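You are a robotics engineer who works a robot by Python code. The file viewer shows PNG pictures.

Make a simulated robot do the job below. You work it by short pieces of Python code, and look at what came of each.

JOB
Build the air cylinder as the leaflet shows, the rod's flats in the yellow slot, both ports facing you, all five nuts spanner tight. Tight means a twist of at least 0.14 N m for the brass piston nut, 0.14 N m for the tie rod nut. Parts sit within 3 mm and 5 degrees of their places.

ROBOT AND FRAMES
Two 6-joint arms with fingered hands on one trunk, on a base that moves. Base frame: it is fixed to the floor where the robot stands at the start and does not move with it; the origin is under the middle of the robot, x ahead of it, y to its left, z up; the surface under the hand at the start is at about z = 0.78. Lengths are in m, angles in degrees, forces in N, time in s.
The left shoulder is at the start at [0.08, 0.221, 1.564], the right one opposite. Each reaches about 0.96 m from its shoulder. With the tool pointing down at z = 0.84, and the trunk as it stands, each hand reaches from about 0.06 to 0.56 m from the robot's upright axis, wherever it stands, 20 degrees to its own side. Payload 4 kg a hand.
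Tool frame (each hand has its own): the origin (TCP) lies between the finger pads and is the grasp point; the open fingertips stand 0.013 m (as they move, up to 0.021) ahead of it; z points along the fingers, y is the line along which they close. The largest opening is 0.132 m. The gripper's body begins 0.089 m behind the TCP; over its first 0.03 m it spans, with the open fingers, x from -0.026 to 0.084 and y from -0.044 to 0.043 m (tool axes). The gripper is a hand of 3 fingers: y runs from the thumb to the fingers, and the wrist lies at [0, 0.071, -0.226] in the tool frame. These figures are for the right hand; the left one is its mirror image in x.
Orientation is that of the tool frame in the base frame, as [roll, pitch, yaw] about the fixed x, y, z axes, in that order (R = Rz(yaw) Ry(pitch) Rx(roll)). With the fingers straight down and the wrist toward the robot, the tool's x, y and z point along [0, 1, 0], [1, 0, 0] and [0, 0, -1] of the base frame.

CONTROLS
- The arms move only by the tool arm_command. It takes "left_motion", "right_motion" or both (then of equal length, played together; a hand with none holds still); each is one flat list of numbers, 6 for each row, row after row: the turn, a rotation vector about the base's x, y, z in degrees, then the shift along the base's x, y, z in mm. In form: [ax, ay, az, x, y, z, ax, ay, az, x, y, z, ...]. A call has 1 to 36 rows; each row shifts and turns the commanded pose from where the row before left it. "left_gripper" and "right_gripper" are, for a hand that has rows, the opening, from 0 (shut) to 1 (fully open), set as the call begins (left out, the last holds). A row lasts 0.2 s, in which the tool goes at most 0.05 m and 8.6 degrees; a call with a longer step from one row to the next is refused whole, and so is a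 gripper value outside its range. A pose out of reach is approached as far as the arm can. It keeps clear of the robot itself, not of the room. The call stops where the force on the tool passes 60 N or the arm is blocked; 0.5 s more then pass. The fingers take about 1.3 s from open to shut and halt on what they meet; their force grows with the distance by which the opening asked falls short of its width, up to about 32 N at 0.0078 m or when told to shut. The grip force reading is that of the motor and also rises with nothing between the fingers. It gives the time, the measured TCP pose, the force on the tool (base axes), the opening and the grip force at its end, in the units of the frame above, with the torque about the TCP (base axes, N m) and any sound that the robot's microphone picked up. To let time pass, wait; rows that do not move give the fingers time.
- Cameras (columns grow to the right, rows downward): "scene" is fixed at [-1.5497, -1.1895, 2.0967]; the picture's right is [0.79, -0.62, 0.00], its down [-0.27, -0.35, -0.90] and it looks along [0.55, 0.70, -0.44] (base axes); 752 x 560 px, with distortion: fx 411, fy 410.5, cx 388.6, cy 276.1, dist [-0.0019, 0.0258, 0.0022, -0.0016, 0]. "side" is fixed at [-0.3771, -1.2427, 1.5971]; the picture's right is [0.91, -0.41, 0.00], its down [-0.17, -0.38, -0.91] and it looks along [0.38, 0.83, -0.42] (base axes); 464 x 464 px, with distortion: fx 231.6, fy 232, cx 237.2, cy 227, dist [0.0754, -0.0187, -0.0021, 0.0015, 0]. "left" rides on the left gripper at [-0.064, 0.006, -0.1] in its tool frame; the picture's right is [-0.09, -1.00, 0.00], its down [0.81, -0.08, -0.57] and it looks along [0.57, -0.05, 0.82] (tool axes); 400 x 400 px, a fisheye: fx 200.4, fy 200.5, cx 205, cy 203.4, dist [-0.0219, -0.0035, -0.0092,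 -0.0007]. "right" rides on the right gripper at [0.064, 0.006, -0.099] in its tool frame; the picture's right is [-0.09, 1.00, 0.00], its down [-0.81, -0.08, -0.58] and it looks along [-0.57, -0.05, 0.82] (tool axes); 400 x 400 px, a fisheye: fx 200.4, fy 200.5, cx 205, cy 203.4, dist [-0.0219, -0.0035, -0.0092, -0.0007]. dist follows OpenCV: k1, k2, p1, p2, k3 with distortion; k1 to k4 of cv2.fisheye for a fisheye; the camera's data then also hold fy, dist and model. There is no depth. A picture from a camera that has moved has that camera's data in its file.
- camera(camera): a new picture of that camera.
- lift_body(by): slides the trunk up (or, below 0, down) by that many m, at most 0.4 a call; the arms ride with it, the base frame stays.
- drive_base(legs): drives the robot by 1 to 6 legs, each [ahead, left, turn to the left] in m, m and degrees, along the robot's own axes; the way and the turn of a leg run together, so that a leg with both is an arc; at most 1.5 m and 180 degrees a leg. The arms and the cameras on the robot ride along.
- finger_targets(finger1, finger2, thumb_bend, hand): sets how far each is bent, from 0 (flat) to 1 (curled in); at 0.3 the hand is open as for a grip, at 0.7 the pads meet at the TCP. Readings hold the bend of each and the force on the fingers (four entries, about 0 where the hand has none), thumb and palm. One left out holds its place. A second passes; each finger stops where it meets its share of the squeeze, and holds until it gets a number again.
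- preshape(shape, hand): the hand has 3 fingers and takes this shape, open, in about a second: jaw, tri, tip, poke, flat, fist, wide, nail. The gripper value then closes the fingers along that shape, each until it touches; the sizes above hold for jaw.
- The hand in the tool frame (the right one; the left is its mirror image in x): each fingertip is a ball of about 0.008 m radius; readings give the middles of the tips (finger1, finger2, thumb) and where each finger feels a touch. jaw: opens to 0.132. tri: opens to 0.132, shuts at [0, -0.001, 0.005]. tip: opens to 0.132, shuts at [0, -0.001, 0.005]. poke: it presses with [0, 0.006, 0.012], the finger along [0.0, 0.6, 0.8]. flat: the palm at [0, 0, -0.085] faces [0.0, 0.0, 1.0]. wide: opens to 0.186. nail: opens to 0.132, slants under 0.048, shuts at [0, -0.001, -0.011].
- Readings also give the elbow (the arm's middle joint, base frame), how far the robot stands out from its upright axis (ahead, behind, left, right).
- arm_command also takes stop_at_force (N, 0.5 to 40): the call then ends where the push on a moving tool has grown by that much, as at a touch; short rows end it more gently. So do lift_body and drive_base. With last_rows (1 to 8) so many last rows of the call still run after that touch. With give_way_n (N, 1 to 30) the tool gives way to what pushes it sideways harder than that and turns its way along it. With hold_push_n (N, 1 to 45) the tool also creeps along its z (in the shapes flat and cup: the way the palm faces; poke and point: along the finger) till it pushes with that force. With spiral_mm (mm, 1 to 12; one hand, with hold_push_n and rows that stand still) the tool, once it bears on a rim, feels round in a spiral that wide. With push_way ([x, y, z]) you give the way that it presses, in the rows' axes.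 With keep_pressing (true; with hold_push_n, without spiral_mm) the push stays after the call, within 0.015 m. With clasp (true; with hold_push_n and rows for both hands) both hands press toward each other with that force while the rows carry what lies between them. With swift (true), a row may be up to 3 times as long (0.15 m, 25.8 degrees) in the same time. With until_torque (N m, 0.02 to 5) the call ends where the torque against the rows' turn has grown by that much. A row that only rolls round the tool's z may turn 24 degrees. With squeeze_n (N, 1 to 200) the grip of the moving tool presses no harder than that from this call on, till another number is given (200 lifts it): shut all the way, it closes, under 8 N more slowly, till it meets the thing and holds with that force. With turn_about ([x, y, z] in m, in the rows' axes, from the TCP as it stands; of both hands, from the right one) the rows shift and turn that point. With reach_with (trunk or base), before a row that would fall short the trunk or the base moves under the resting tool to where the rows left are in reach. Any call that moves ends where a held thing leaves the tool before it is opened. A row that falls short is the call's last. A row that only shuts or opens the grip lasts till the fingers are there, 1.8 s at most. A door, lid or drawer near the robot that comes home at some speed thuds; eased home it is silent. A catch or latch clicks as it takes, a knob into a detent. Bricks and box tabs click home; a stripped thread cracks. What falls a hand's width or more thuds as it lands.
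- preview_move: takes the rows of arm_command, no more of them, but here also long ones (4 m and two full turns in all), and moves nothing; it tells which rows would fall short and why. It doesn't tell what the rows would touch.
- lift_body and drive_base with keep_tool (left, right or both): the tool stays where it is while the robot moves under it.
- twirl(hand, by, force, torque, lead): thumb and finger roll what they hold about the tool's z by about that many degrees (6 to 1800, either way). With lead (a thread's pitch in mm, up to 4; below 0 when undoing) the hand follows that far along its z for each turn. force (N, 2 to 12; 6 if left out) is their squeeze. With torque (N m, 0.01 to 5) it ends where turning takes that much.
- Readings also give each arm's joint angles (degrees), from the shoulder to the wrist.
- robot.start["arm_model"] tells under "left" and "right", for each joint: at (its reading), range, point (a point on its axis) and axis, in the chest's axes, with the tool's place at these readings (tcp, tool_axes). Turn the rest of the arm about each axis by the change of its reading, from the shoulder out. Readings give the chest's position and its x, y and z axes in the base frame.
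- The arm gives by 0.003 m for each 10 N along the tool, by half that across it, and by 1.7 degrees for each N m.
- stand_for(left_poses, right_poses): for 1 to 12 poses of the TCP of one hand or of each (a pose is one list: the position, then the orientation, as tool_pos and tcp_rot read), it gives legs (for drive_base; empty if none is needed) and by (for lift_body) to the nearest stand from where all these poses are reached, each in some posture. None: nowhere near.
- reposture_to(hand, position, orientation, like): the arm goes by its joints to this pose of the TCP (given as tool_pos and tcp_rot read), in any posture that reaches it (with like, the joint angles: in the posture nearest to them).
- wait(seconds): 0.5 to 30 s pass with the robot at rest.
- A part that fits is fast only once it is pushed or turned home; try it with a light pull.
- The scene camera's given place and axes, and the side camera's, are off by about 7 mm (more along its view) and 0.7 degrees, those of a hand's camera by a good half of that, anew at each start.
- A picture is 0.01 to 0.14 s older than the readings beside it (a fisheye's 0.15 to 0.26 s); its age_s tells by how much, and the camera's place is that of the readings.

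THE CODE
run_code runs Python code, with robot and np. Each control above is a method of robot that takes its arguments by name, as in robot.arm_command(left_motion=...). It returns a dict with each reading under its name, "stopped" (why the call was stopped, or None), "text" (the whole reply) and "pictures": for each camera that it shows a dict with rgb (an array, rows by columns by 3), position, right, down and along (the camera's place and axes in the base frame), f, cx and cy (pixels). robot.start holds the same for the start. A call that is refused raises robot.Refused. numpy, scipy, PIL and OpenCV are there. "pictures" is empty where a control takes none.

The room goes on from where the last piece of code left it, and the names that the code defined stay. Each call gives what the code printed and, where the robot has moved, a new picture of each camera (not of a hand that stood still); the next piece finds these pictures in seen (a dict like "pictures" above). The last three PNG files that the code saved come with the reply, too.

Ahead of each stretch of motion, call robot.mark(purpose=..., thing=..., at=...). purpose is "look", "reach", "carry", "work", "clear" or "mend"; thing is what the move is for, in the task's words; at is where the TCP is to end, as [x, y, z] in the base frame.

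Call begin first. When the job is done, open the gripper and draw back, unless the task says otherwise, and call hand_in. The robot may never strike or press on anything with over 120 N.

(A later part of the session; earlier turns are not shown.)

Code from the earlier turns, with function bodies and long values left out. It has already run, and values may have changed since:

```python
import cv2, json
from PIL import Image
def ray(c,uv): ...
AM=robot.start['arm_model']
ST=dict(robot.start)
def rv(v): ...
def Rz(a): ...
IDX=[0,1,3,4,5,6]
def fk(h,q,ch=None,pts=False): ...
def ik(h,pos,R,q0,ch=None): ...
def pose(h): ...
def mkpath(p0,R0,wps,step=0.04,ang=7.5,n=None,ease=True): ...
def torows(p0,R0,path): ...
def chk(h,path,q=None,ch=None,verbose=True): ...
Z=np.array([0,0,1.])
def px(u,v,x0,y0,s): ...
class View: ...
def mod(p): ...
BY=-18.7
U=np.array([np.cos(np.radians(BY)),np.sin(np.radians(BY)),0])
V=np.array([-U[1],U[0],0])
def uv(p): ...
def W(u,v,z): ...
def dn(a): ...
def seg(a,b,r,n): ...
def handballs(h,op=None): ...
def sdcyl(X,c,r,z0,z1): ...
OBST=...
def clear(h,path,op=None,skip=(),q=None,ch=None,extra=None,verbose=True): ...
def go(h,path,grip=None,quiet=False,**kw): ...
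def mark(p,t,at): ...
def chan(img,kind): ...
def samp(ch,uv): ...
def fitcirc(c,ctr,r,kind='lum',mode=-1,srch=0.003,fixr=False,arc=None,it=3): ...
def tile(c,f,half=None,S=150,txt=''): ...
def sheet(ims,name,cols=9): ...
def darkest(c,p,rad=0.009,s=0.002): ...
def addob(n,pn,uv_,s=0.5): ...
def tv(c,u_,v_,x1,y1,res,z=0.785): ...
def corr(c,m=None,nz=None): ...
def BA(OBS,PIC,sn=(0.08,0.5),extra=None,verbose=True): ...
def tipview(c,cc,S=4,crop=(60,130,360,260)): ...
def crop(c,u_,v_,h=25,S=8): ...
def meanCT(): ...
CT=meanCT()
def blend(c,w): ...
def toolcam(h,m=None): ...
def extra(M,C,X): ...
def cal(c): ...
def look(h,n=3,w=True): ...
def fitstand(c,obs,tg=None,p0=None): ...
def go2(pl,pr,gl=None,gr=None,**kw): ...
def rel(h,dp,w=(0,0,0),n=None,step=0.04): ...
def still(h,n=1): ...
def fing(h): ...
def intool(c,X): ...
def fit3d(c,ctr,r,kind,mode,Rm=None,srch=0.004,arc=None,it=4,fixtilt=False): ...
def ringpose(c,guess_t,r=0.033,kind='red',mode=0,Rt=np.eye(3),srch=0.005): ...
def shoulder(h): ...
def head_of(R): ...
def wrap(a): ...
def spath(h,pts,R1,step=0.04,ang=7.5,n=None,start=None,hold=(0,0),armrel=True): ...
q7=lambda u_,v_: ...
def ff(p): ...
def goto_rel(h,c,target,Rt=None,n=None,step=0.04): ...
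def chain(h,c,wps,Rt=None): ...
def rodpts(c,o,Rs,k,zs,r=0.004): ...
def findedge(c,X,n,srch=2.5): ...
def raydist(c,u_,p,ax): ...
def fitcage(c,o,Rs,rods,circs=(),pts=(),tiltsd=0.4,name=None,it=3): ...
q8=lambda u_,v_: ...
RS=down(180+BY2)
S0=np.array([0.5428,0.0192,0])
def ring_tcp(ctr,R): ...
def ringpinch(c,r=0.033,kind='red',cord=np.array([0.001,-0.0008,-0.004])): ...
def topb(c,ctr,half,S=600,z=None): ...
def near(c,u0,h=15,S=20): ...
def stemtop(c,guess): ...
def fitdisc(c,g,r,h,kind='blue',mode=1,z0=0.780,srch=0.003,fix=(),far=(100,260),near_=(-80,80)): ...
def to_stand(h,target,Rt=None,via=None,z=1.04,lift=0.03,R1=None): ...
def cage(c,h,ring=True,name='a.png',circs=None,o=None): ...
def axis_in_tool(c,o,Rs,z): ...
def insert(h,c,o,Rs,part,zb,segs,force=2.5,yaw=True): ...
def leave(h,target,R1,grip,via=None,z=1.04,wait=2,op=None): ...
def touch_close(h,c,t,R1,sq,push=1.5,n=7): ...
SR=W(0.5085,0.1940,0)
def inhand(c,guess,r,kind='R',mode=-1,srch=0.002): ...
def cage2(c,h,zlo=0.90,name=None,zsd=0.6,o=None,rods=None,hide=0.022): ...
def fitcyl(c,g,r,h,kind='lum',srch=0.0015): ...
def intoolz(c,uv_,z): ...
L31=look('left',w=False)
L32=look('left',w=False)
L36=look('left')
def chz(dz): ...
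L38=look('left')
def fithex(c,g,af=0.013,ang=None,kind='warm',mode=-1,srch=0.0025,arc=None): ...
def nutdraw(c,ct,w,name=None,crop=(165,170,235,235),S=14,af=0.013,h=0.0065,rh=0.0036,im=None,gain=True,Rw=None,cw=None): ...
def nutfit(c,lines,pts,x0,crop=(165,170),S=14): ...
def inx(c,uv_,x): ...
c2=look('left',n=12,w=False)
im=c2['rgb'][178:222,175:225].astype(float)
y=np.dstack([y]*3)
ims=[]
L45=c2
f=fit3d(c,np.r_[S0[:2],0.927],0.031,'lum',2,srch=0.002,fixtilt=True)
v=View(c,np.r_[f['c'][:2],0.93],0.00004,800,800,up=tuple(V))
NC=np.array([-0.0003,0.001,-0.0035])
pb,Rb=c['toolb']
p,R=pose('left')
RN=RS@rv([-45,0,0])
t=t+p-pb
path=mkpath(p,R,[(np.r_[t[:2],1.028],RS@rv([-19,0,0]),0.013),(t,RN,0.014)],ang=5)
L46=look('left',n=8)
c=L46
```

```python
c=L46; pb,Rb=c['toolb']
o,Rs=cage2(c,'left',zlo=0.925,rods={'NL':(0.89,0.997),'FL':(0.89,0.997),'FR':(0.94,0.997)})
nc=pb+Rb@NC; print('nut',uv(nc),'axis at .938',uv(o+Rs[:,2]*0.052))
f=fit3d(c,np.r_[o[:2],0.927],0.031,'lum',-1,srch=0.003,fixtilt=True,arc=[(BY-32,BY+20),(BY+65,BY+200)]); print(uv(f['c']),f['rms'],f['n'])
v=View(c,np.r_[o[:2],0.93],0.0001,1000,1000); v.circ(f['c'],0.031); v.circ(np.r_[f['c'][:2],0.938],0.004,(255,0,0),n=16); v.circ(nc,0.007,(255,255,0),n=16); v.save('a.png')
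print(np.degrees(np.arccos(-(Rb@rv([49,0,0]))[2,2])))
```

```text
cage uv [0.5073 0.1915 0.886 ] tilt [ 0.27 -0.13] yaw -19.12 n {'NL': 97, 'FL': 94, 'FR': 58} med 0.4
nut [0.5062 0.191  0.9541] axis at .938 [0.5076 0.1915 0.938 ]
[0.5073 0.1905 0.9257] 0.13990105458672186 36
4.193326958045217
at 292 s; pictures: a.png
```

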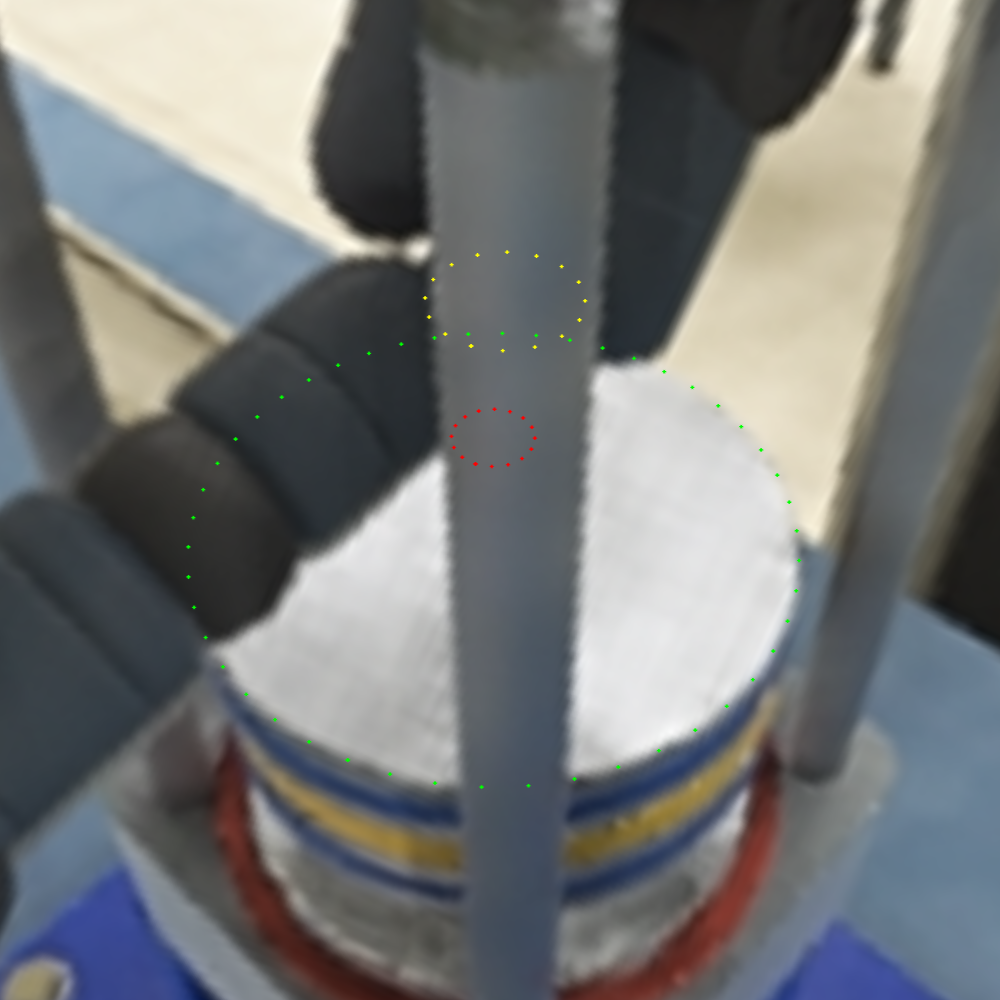

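```python
p,R=pose('left'); d=W(0.0011,0.0002,0)
r=go('left',mkpath(p,R,[(p+d-0.008*Z,R,0.004),(p+d-0.018*Z,R,0.0012)]),stop_at_force=2); fing('left')
L47=look('left',n=8); c=L47; pb,Rb=c['toolb']; print(ST['left_mean force'])
o,Rs=cage2(c,'left',zlo=0.925,rods={'NL':(0.89,0.997),'FL':(0.89,0.997),'FR':(0.94,0.997)})
nc=pb+Rb@NC; print('nut',uv(nc),'axis at .938',uv(o+Rs[:,2]*0.052))
v=View(c,np.r_[o[:2],0.935],0.00008,1000,1000); v.circ(np.r_[o[:2],0.938],0.004,(255,0,0),n=16); v.circ(nc,0.007,(255,255,0),n=16); v.save('a.png')
```

```text
t=294.3 stopped=stopped in row 11 (left hand): the force on the tool changed by as much as was asked; the commanded pose now lies on the row's line, as far along as the tool got
 left pos=[0.5422, 0.0213, 0.9383] rot=[135.1, 0.2, -109.3] F=[-0.7, -0.3, 0.0] M=[0.01, -0.03, 0.01] open=0.0015 grip=5.3 q=[-35.9, 1.0, 0.0, 93.3, 2.6, -98.3, -144.3]
['clock: 294.3', "left joints allow a turn about the tool's z of: [30.0, -40.0]", "stopped in row 11 (left hand): the force on the tool changed by as much as was asked; the commanded pose now lies on the row's line, as far along as the tool got"]
 tips [[-0.0121, 0.008, -0.0113], [0.0118, 0.0077, -0.0104], [0.0002, -0.0091, -0.0138]] ff [4.3, 4.0, 0.1, 0.0, 3.4, 0.0] bend [0.75, 0.74, 0.58] {'left_touch': [[-0.0071, 0.0017, -0.0036], [0.0069, 0.0023, -0.0041], [-0.0003, -0.0017, -0.0087]]}
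[-0.13, -0.1, 0.14]
cage uv [0.5079 0.1925 0.886 ] tilt [-0.73 -0.56] yaw -18.11 n {'NL': 75, 'FL': 97, 'FR': 58} med 0.53
nut [0.5086 0.1937 0.9424] axis at .938 [0.5075 0.1918 0.938 ]
at 295 s; pictures: scene, left, side, a.png
```

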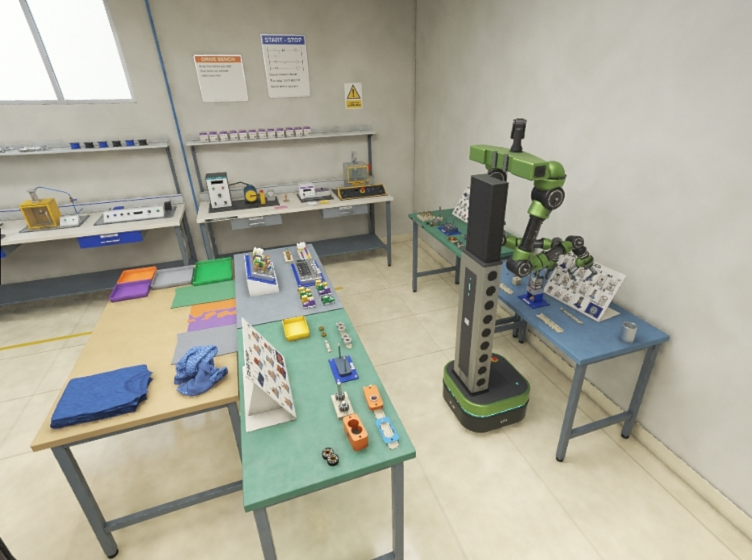

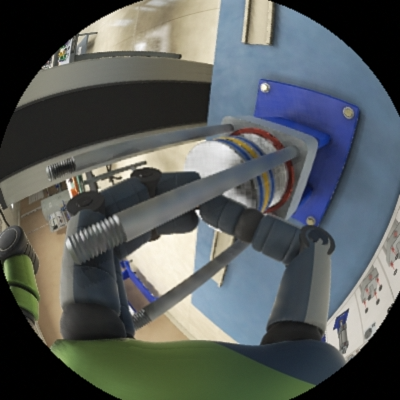

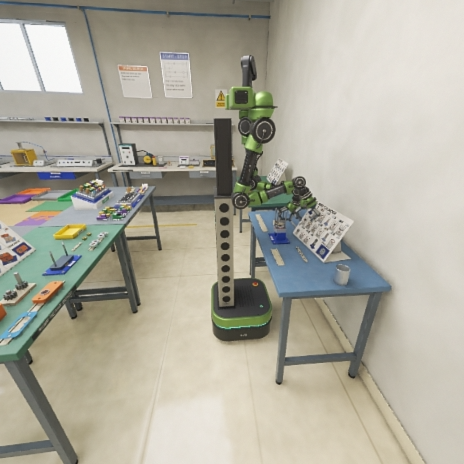

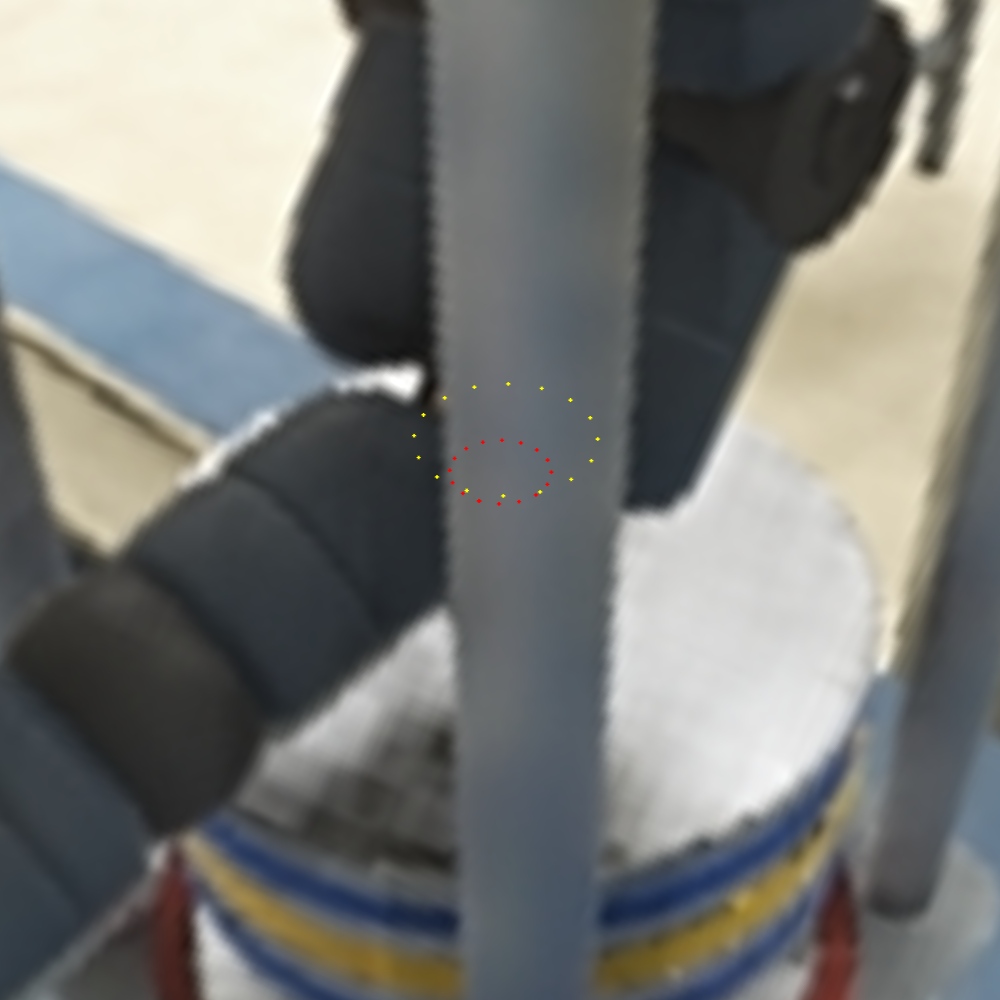

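```python
p,R=pose('left'); d=W(-0.0009,-0.0022,0)
r=go('left',mkpath(p,R,[(p+d+0.0003*Z,R,0.0013)]))
def nutcheck(name=None,n=6):
    c=look('left',n=n); pb,Rb=c['toolb']
    o,Rs=cage2(c,'left',zlo=0.925,rods={'NL':(0.94,0.997),'FL':(0.90,0.997),'FR':(0.95,0.997)})
    f=fit3d(c,np.r_[o[:2],0.927],0.031,'lum',2,srch=0.002,fixtilt=True,arc=[(BY+0,BY+20),(BY+75,BY+200)])
    nc=pb+Rb@NC; print('nut',uv(nc),'axis',uv(o+Rs[:,2]*0.052),'piston',uv(f['c']),f['n'],'F',ST['left_mean force'])
    if name:
        v=View(c,np.r_[o[:2],0.935],0.00008,1000,1000); v.circ(f['c'],0.031); v.circ(np.r_[o[:2],0.938],0.004,(255,0,0),n=16); v.circ(nc,0.007,(255,255,0),n=16); v.save(name)
    return c
L48=nutcheck('a.png'); fing('left')
```

```text
t=295.5 stopped=None
 left pos=[0.5413, 0.0182, 0.9384] rot=[135.1, 0.2, -109.3] F=[-0.1, 0.2, 0.8] M=[0.02, 0.01, 0.03] open=0.0015 grip=5.0 q=[-36.2, 1.1, 0.0, 93.2, 2.6, -98.2, -144.1]
cage uv [0.5081 0.1924 0.886 ] tilt [ 0.09 -0.18] yaw -19.59 n {'NL': 58, 'FL': 89, 'FR': 48} med 0.58
nut [0.5078 0.1899 0.9416] axis [0.5082 0.1923 0.938 ] piston [0.581  0.2212 1.0124] 17 F [-0.27, -0.03, 1.39]
 tips [[-0.0121, 0.008, -0.0113], [0.0118, 0.0077, -0.0104], [0.0002, -0.0091, -0.0138]] ff [4.6, 4.2, 0.0, 0.0, 3.4, 0.1] bend [0.75, 0.74, 0.58] {'left_touch': [[-0.0068, 0.0025, -0.005], [0.0068, 0.003, -0.0042], [0.0005, -0.0025, -0.0086]]}
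at 296 s; pictures: scene, side, a.png
```

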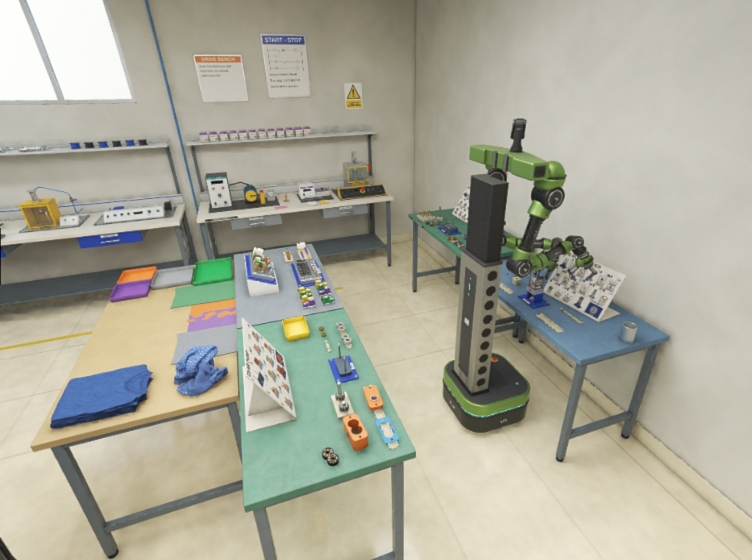

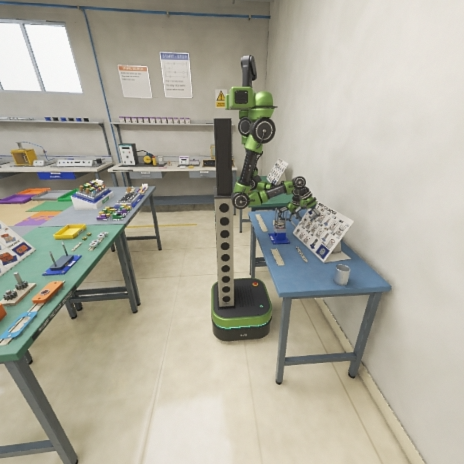

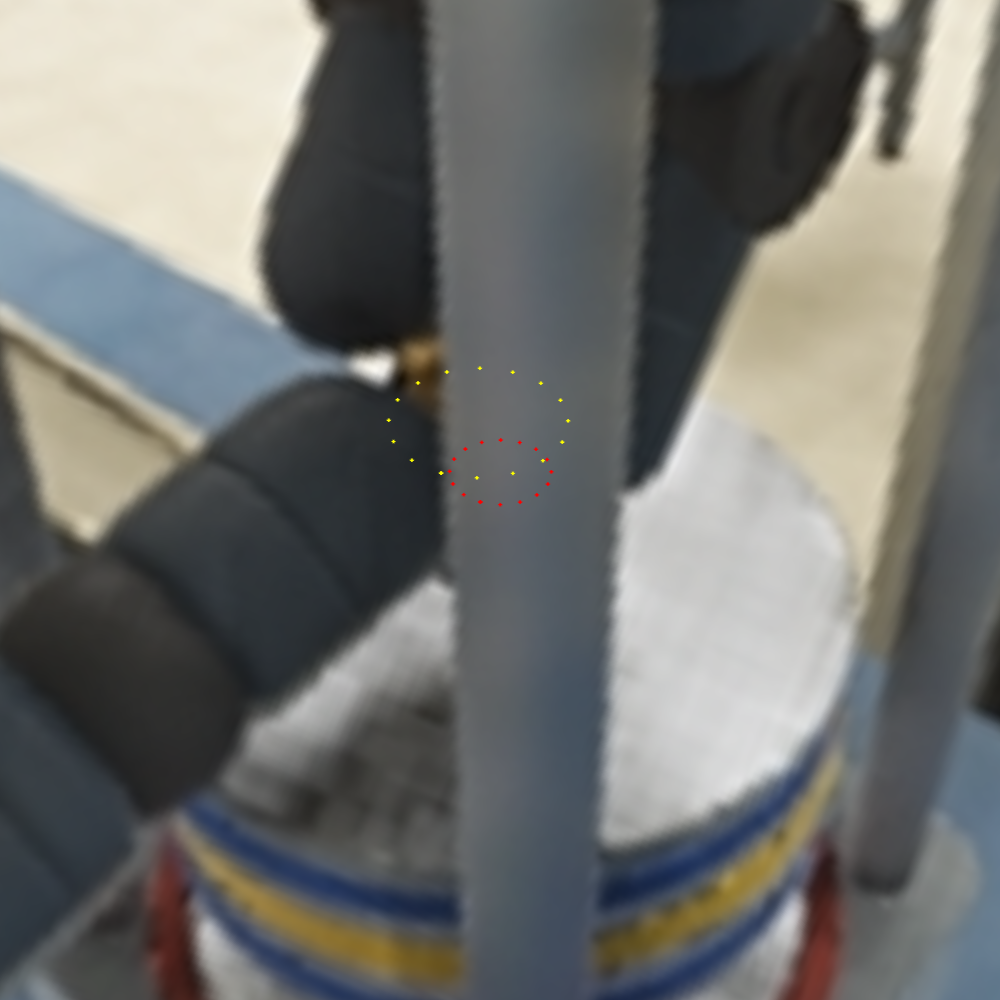

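```python
p,R=pose('left'); d=W(0.0,0.0018,0)
mark('work','brass piston nut',p+d)
path=mkpath(p,R,[(p+d,R,0.0006)]); path+=[path[-1]]*2
r=go('left',path,hold_push_n=2,push_way=[0,0,-1])
def nutcheck(name=None,n=6):
    c=look('left',n=n); pb,Rb=c['toolb']
    o,Rs=cage2(c,'left',zlo=0.925,rods={'NL':(0.94,0.997),'FL':(0.90,0.997),'FR':(0.95,0.997)})
    nc=pb+Rb@NC; print('nut',uv(nc),'fk',uv(pose('left')[0]+pose('left')[1]@NC),'axis',uv(o+Rs[:,2]*0.052),'F',uv(ST['left_mean force']))
    if name:
        v=View(c,np.r_[o[:2],0.935],0.00008,1000,1000); v.circ(np.r_[o[:2],0.927],0.031); v.circ(np.r_[o[:2],0.938],0.004,(255,0,0),n=16); v.circ(nc,0.007,(255,255,0),n=16); v.save(name)
    return c
L49=nutcheck('a.png'); fing('left')
```

```text
t=297.1 stopped=None
 left pos=[0.5419, 0.0205, 0.9378] rot=[135.1, 0.2, -109.3] F=[-0.4, -0.4, 1.6] M=[0.02, -0.01, 0.02] open=0.0016 grip=5.8 q=[-36.0, 1.0, 0.0, 93.4, 2.6, -98.2, -144.2]
cage uv [0.5099 0.1952 0.886 ] tilt [ 0.11 -0.16] yaw -20.26 n {'NL': 46, 'FL': 89, 'FR': 48} med 0.3
nut [0.5083 0.1925 0.9411] fk [0.5085 0.1934 0.941 ] axis [0.5101 0.1951 0.938 ] F [ 0.3744 -0.2639  1.82  ]
 tips [[-0.0121, 0.008, -0.0113], [0.0118, 0.0077, -0.0104], [0.0002, -0.0091, -0.0138]] ff [4.5, 4.3, 0.0, 0.0, 3.4, 0.1] bend [0.75, 0.74, 0.58] {'left_touch': [[-0.0074, 0.0033, -0.0048], [0.0072, 0.0031, -0.0034], [-0.0005, -0.0027, -0.0089]]}
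at 298 s; pictures: scene, side, a.png
```

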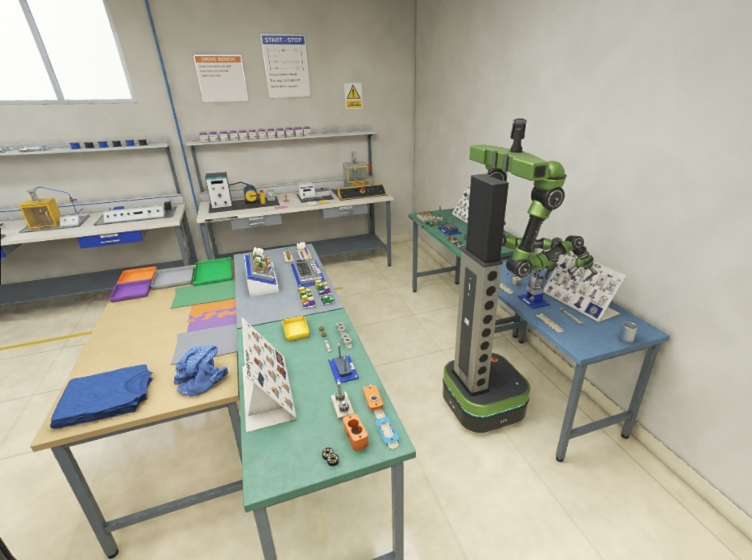

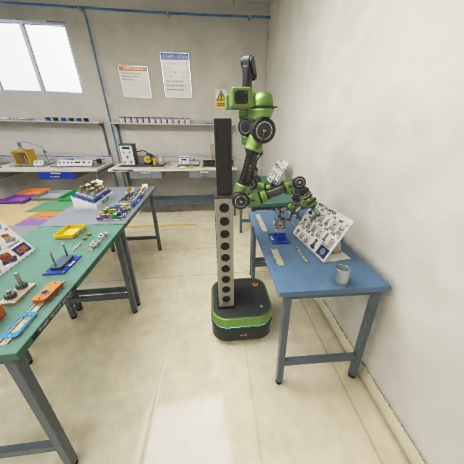

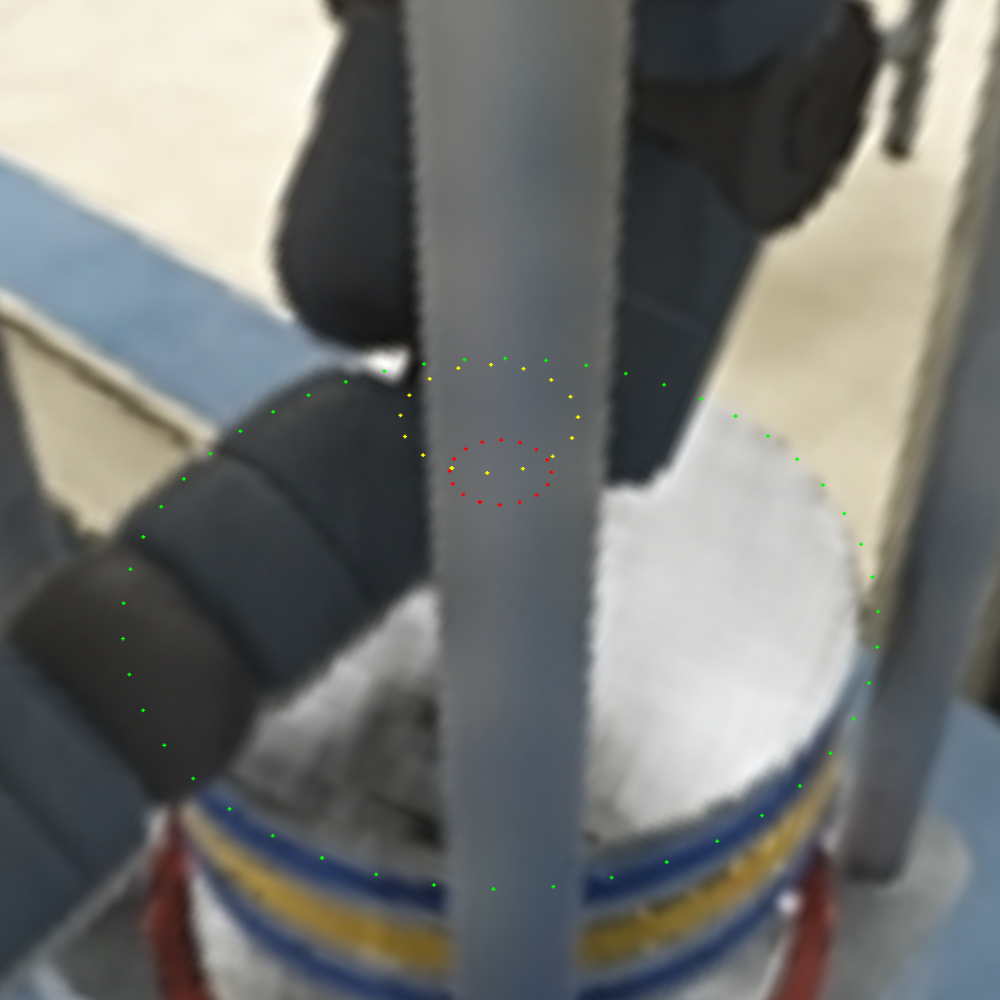

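```python
def handworld(h,op=None):
    p,R=pose(h); B=handballs(h,op); PP=fk(h,np.array(ST[h+'_joint angles'],float),None,True)[2]; F=np.array(seg(PP[3],PP[5],0.055,8))
    return np.vstack([np.c_[B[:,:3]@R.T+p,B[:,3]],F])
LB=handworld('left',0.01)
OBST['other']=lambda X:(np.linalg.norm(X[:,None,:]-LB[None,:,:3],axis=2)-LB[None,:,3]).min(1)
tc,Rc=CT['right']; T=np.r_[SR[:2],0.938]; q0=np.array(ST['right_joint angles'],float); out=[]
for az in (-90,-100,-110):
  for d in (0.14,0.16,0.18):
    cam=T+d*(np.cos(np.radians(az))*U+np.sin(np.radians(az))*V)+0.008*Z
    for a in (120,135,150,165,180):
      for ty in (-30,-45,-60,-75,-90):
        for tx in (-30,0,30):
          R=dn(a)@rv([0,ty,0])@rv([tx,0,0]); p=cam-R@tc; v_=(R@Rc).T@(T-cam); v_/=np.linalg.norm(v_)
          th=np.arccos(v_[2]); uvp=200*th*v_[:2]/np.linalg.norm(v_[:2])+[205,203]
          if np.degrees(th)>48: continue
          if not (uvp[1]<150 or (120<uvp[0]<260 and 225<uvp[1]<300)): continue
          q,e=ik('right',p,R,q0)
          if e>1: continue
          res,_=clear('right',[(p,R)],q=q,op=0.048,verbose=False); m=min(v[0] for v in res.values())
          rg=np.array(AM['right']['range'])[IDX]; mg=np.minimum(q[IDX]-rg[:,0],rg[:,1]-q[IDX]).min()
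          if m>0.015 and mg>6: out.append((d,round(np.abs(q-q0).max()),az,a,ty,tx,m,round(mg),np.round(uvp),np.round(q).astype(int),p,R))
out.sort(key=lambda t:(t[0],t[1]))
for o_ in out[:25]: print(o_[:10])
```

```text
(0.18, 73, -90, 120, -60, -30, 0.018, 13, array([322., 129.]), array([   5,  -34,    0,  108,   54,  -26, -159]))
(0.18, 92, -100, 135, -75, 0, 0.022, 24, array([334., 122.]), array([ -11,  -42,    0,  105,   24,   17, -122]))
(0.18, 102, -100, 165, -75, 30, 0.018, 24, array([332., 132.]), array([ -17,  -42,    0,  103,   29,   27, -129]))
(0.18, 112, -110, 135, -90, 0, 0.025, 21, array([298.,  72.]), array([ -18,  -45,    0,   99,   21,   38, -107]))
(0.18, 112, -110, 165, -90, 30, 0.025, 21, array([298.,  72.]), array([ -18,  -45,    0,   99,   21,   38, -107]))
(0.18, 131, -100, 120, -90, -30, 0.021, 28, array([279.,  70.]), array([ 30, -38,   0,  98, -67,  56, -37]))
(0.18, 131, -100, 150, -90, 0, 0.021, 28, array([279.,  70.]), array([ 30, -38,   0,  98, -67,  56, -37]))
(0.18, 131, -100, 180, -90, 30, 0.021, 28, array([279.,  70.]), array([ 30, -38,   0,  98, -67,  56, -37]))
(0.18, 142, -90, 135, -90, -30, 0.019, 36, array([260.,  70.]), array([ 30, -30,   0,  95, -79,  67, -28]))
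(0.18, 142, -90, 165, -90, 0, 0.019, 36, array([260.,  70.]), array([ 30, -30,   0,  95, -79,  67, -28]))
(0.18, 144, -110, 120, -75, 0, 0.036, 7, array([352., 123.]), array([ -62,  -43,    0,  105,   93,   70, -165]))
(0.18, 156, -110, 150, -75, 30, 0.03, 6, array([349., 135.]), array([ -72,  -41,    0,  102,   91,   81, -166]))
at 298 s; pictures: none, as the robot has not moved
```

```python
z0=pose('left')[0].copy()
r=go('left',still('left',2),hold_push_n=4,push_way=[0,0,-1],spiral_mm=2)
print([l for l in r['text'].split('\n') if not l.startswith(('left_','right_','chest','stands','trunk','robot x'))]); print(uv(pose('left')[0]-z0))
L50=nutcheck('a.png'); fing('left')
```

```text
t=303.1 stopped=stopped in row 2 (left hand): it sank and bears again, or is held from two sides; the commanded pose is now the measured one
 left pos=[0.5407, 0.0216, 0.9326] rot=[137.7, 0.1, -109.2] F=[0.9, -0.4, 1.3] M=[-0.02, -0.11, 0.02] open=0.0015 grip=4.5 q=[-36.7, -0.4, 0.0, 94.7, 1.3, -96.1, -143.6]
['clock: 303.1', "left joints allow a turn about the tool's z of: [30.0, -40.0]", 'the left tool went since the first touch: [-0.0005, 0.0017, -0.0056]', 'stopped in row 2 (left hand): it sank and bears again, or is held from two sides; the commanded pose is now the measured one']
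['clock: 303.1', "left joints allow a turn about the tool's z of: [30.0, -40.0]", 'the left tool went since the first touch: [-0.0005, 0.0017, -0.0056]', 'stopped in row 2 (left hand): it sank and bears again, or is held from two sides; the commanded pose is now the measured one']
[-0.0015  0.0007 -0.0052]
cage uv [0.5084 0.1918 0.886 ] tilt [-0.04 -0.05] yaw -18.97 n {'NL': 54, 'FL': 94, 'FR': 48} med 0.42
nut [0.5068 0.1926 0.936 ] fk [0.5066 0.1941 0.9361] axis [0.5083 0.1917 0.938 ] F [ 0.4118 -0.1562  0.99  ]
 tips [[-0.0121, 0.008, -0.0113], [0.0118, 0.0077, -0.0104], [-0.0006, -0.0066, -0.0145]] ff [3.3, 3.3, 0.0, 0.0, 5.3, 0.0] bend [0.75, 0.74, 0.58] {'left_touch': [[-0.0072, 0.0029, -0.0037], [0.0072, 0.0025, -0.0039], [-0.0008, -0.0023, -0.0094]], 'the left tool went since the first touch': [-0.0005, 0.0017, -0.0056]}
at 304 s; pictures: scene, left, side, a.png
```

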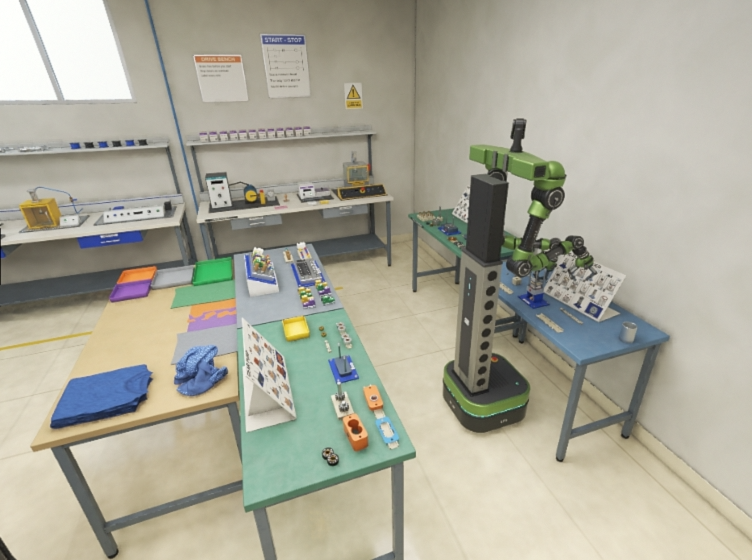

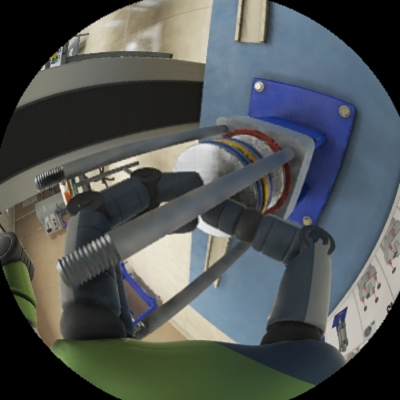

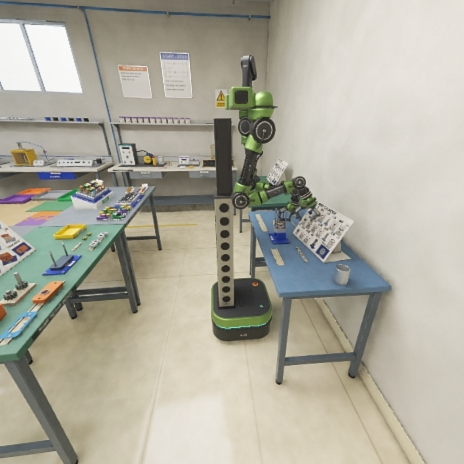

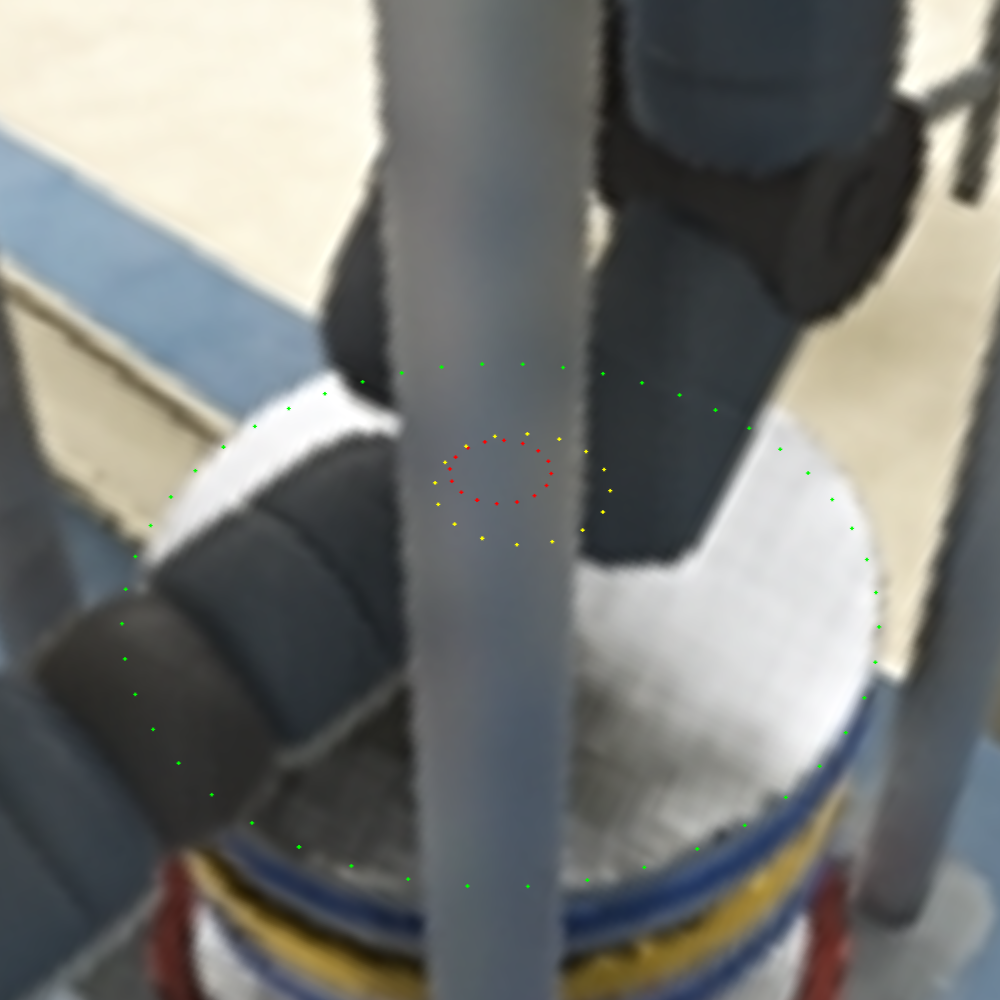

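```python
p,R=pose('left')
t=W(0.500,0.192,0.962)
mark('clear','brass piston nut',t)
path=mkpath(p,R,[(p+0.002*Z,R,0.002),(p+0.004*Z,R,0.002),(p+0.014*Z,R@rv([5,0,0]),0.01),(t,RS,0.01)],ang=7)
chk('left',path)
r=go('left',path,grip=0.016/0.132,squeeze_n=200); fing('left')
L51=look('left',n=6); c=L51
v=View(c,np.r_[S0[:2],0.932],0.00006,1000,1000,up=tuple(V)); v.save('a.png')
```

```text
left rows 9 worst 0.0 maxjump 7 end [ -59  -18    0  118  -34  -79 -121]
t=305.9 stopped=None
 left pos=[0.5355, 0.0217, 0.9619] rot=[179.6, -0.2, -109.0] F=[0.0, -0.2, -0.3] M=[0.02, 0.0, -0.01] open=0.0163 grip=0.1 q=[-60.2, -18.4, 0.0, 118.3, -34.1, -79.3, -119.8]
 tips [[-0.0118, 0.0161, -0.0114], [0.0126, 0.0158, -0.011], [-0.0002, -0.0176, -0.0117]] ff [0.0, 0.1, 0.1, 0.1, 0.0, 0.0] bend [0.71, 0.71, 0.5] {'left_touch': [[-0.0072, 0.0029, -0.0037], [0.0072, 0.0025, -0.0039], [-0.0008, -0.0023, -0.0094]], 'the left tool went since the first touch': [-0.0005, 0.0017, -0.0056]}
at 306 s; pictures: scene, left, side, a.png
```

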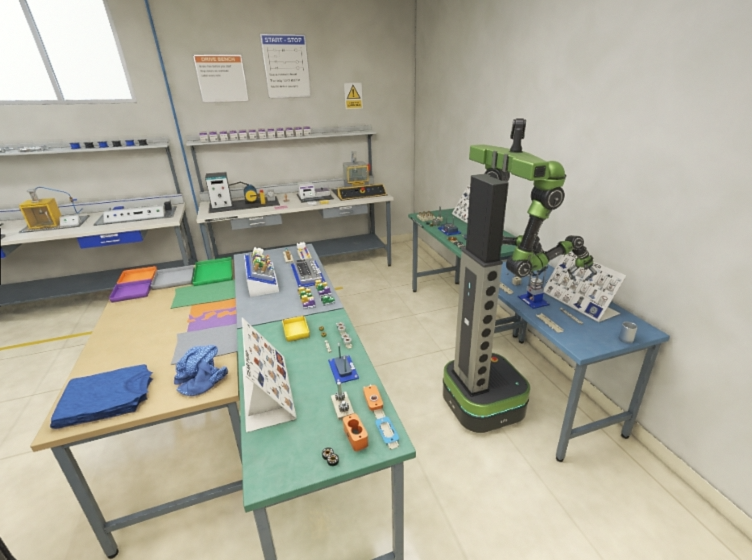

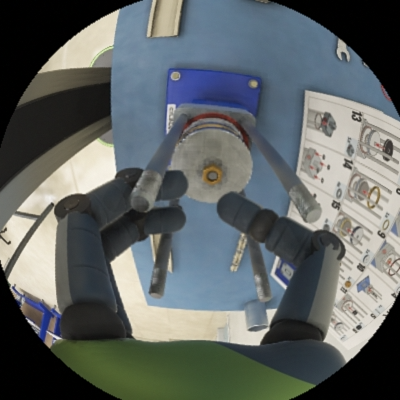

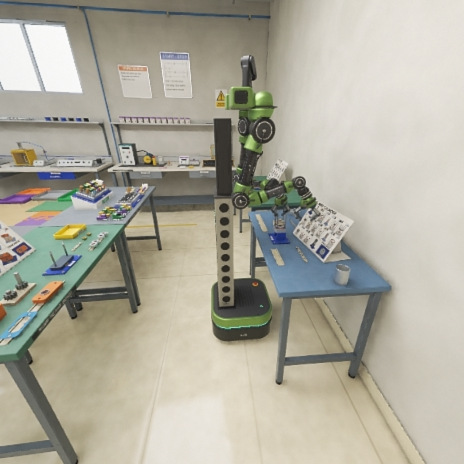

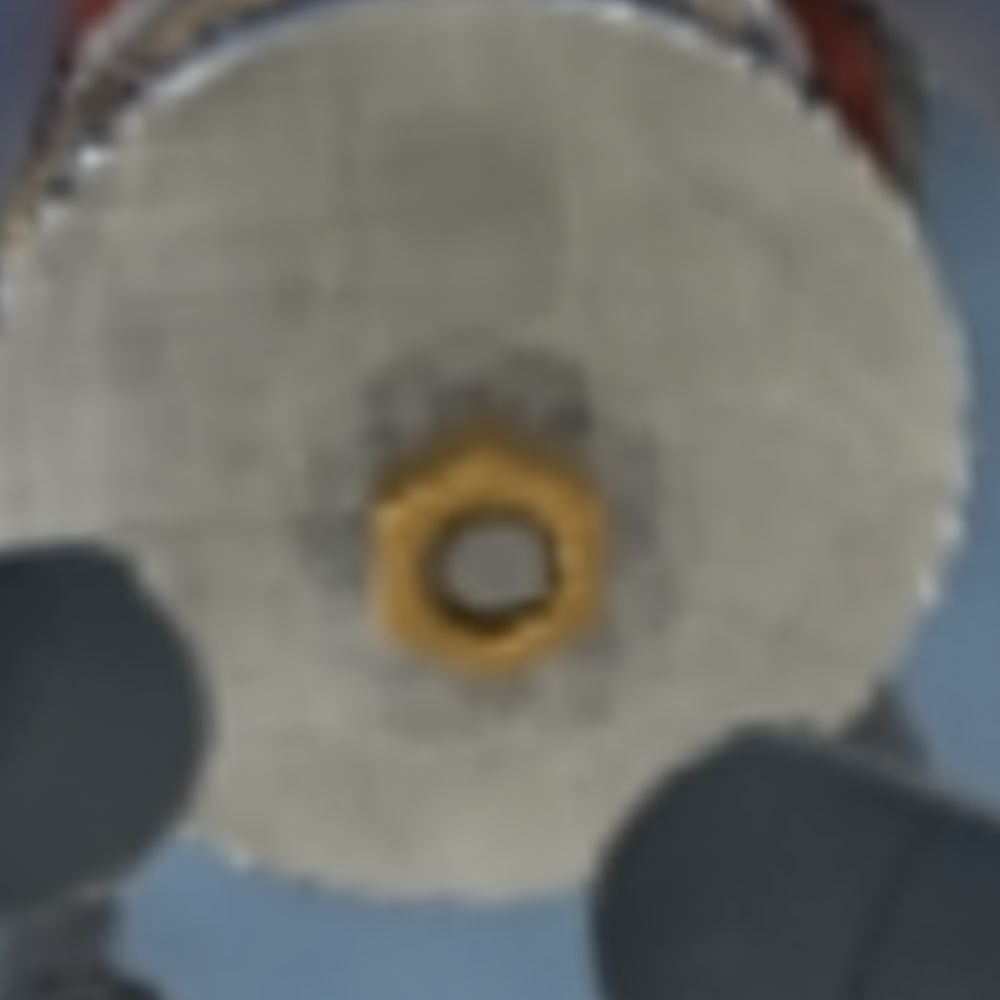

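```python
def nutz(c,name=None,z0=0.939,arc=None,kind='warm'):
    "piston centre, and height and heading of the nut on its axis"
    f=fit3d(c,np.r_[S0[:2],0.927],0.031,'lum',2,srch=0.003,fixtilt=True,arc=arc); o=f['c']
    hd=np.degrees(np.arctan2(c['position'][1]-o[1],c['position'][0]-o[0]))
    g,af,an,rms=fithex(c,np.r_[o[:2],z0],kind=kind,arc=[(hd+75,hd+285)],srch=0.003)
    a=g-c['position']; t=((o-c['position'])[:2]@a[:2])/(a[:2]@a[:2]); X=c['position']+t*a
    print('piston',uv(o),f['n'],'nut top over piston %.1f mm'%((X[2]-o[2])*1000),'side %.1f'%(np.linalg.norm((X-o)[:2])*1000),'af %.1f'%(af*t*1000),'flat heading %.1f'%((an-BY)%60),round(rms,2))
    if name:
        v=View(c,np.r_[o[:2],0.932],0.00007,1000,1000,up=tuple(V)); v.circ(o,0.031); v.circ(X,af*t/np.sqrt(3),(255,0,0),n=6,R=Rz(an+30)); v.save(name)
    return o,X,(an-BY)%60
o,X,an=nutz(L51,'a.png')
for c,u_ in ((L32,[(258,196),(273,211),(325,240)]),(L31,[(303,197),(309,209),(327,241)]),(L38,[(237,194),(258,209),(312,234)])):
    print(c['tips'][2],[np.round(inx(c,w_,x_)*1000,1) for w_,x_ in zip(u_,(0,0,-0.009))])
p,R=pose('left')
for yt in (0.045,0.054):
    path=mkpath(p,R,[(W(0.508+0.004-yt,0.192+0.012,0.944),RS),(W(0.508+0.004-yt,0.192-0.012,0.944),RS)])
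    print(yt,robot.preview_move(left_motion=torows(p,R,path))['text'][:150]); chk('left',path)
```

```text
piston [0.5067 0.1914 0.927 ] 68 nut top over piston 12.3 mm side 0.0 af 12.9 flat heading 59.8 0.08
[-0.0002 -0.035   0.0026] [array([  0. , -36.6,   2.4]), array([  0. , -42.6, -12.6]), array([ -9. , -58.6, -45.4])]
[ 0.0002 -0.0753  0.0046] [array([  0. , -72.3,   6.7]), array([  0. , -70.6,  -7.6]), array([ -9. , -59.5, -46.1])]
[-0.0007 -0.0228  0.004 ] [array([  0. , -22.9,   2.7]), array([  0. , -33.4, -11.6]), array([ -9. , -52.5, -41.3])]
0.045 every row is in reach
left fingertips at the last pose, as now bent (base frame): [[0.488, 0.037, 0.955], [0.48, 0.015, 0.955], [0.515, 0.015, 0.956]]
left rows 2 worst 0.0 maxjump 6 end [ -67  -19    0  116  -37  -80 -112]
0.054 every row is in reach
left fingertips at the last pose, as now bent (base frame): [[0.48, 0.04, 0.955], [0.472, 0.018, 0.955], [0.507, 0.018, 0.956]]
left rows 3 worst 0.0 maxjump 5 end [ -69  -20    0  116  -37  -82 -111]
at 306 s; pictures: scene, side, a.png
```

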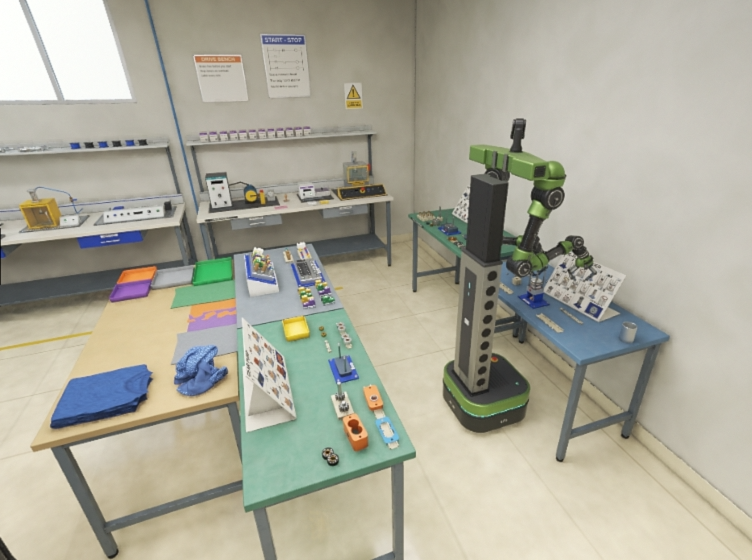

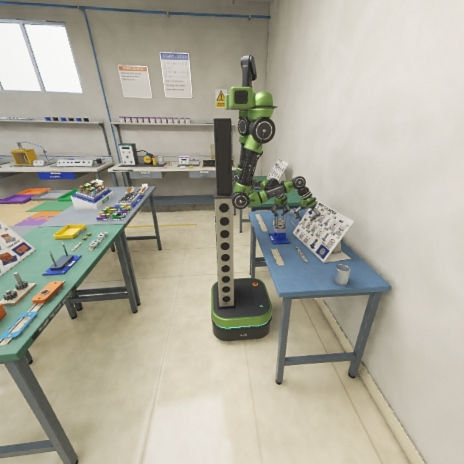

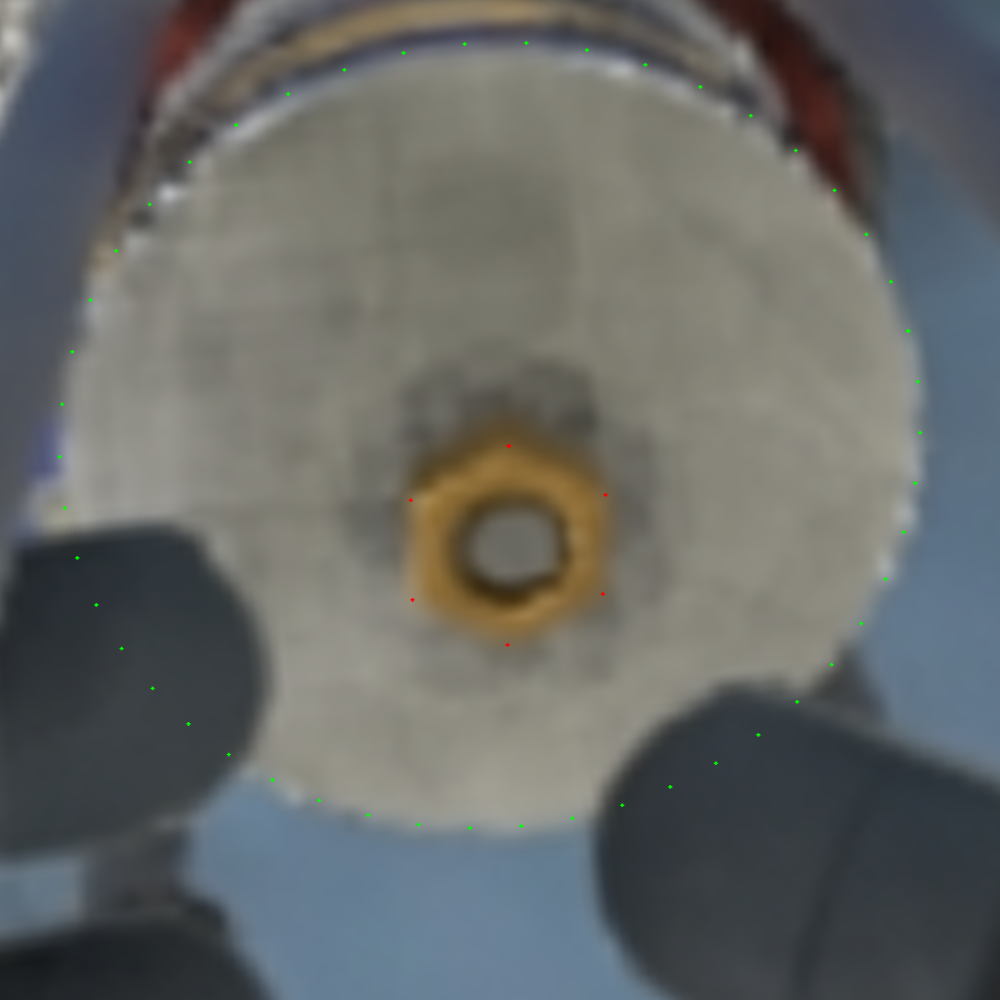

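```python
c=L51; pb,Rb=c['toolb']; p,R=pose('left'); NX=np.r_[o[:2],0]+p-pb; NX[2]=0
t=NX+(0.018-0.0545)*U+0.9445*Z
mark('work','brass piston nut',t)
path=mkpath(p,R,[(np.r_[t[:2],0.962],RS,0.008),(t,RS,0.006)])
r=go('left',path,grip=0.092/0.132); fing('left')
L52=look('left',n=6); c=L52
o,X,an=nutz(c,'a.png')
pb,Rb=c['toolb']; print('thumb rel nut',uv(pb+Rb@np.array(ST['left_fingertips'][2])-X))
Image.fromarray(tipview(c['raw'],c,S=5,crop=(180,110,380,290))).save('b.png')
```

```text
t=308.4 stopped=None
 left pos=[0.5078, 0.0324, 0.9441] rot=[-179.8, 0.2, -109.1] F=[0.1, 0.3, 0.7] M=[0.01, 0.02, 0.0] open=0.0917 grip=0.0 q=[-66.4, -20.6, 0.0, 116.9, -36.9, -80.0, -112.7]
 tips [[-0.0122, 0.0539, 0.0057], [0.0117, 0.0546, 0.0054], [-0.0003, -0.0541, 0.005]] ff [0.0, 0.0, 0.0, 0.0, 0.0, 0.1] bend [0.42, 0.42, 0.42] {'left_touch': [[-0.0072, 0.0029, -0.0037], [0.0072, 0.0025, -0.0039], [-0.0008, -0.0023, -0.0094]], 'the left tool went since the first touch': [-0.0005, 0.0017, -0.0056]}
piston [0.5061 0.1925 0.9277] 67 nut top over piston 12.1 mm side 0.2 af 12.7 flat heading 59.6 0.1
thumb rel nut [0.0177 0.0002 0.0004]
at 309 s; pictures: scene, left, side, a.png, b.png
```

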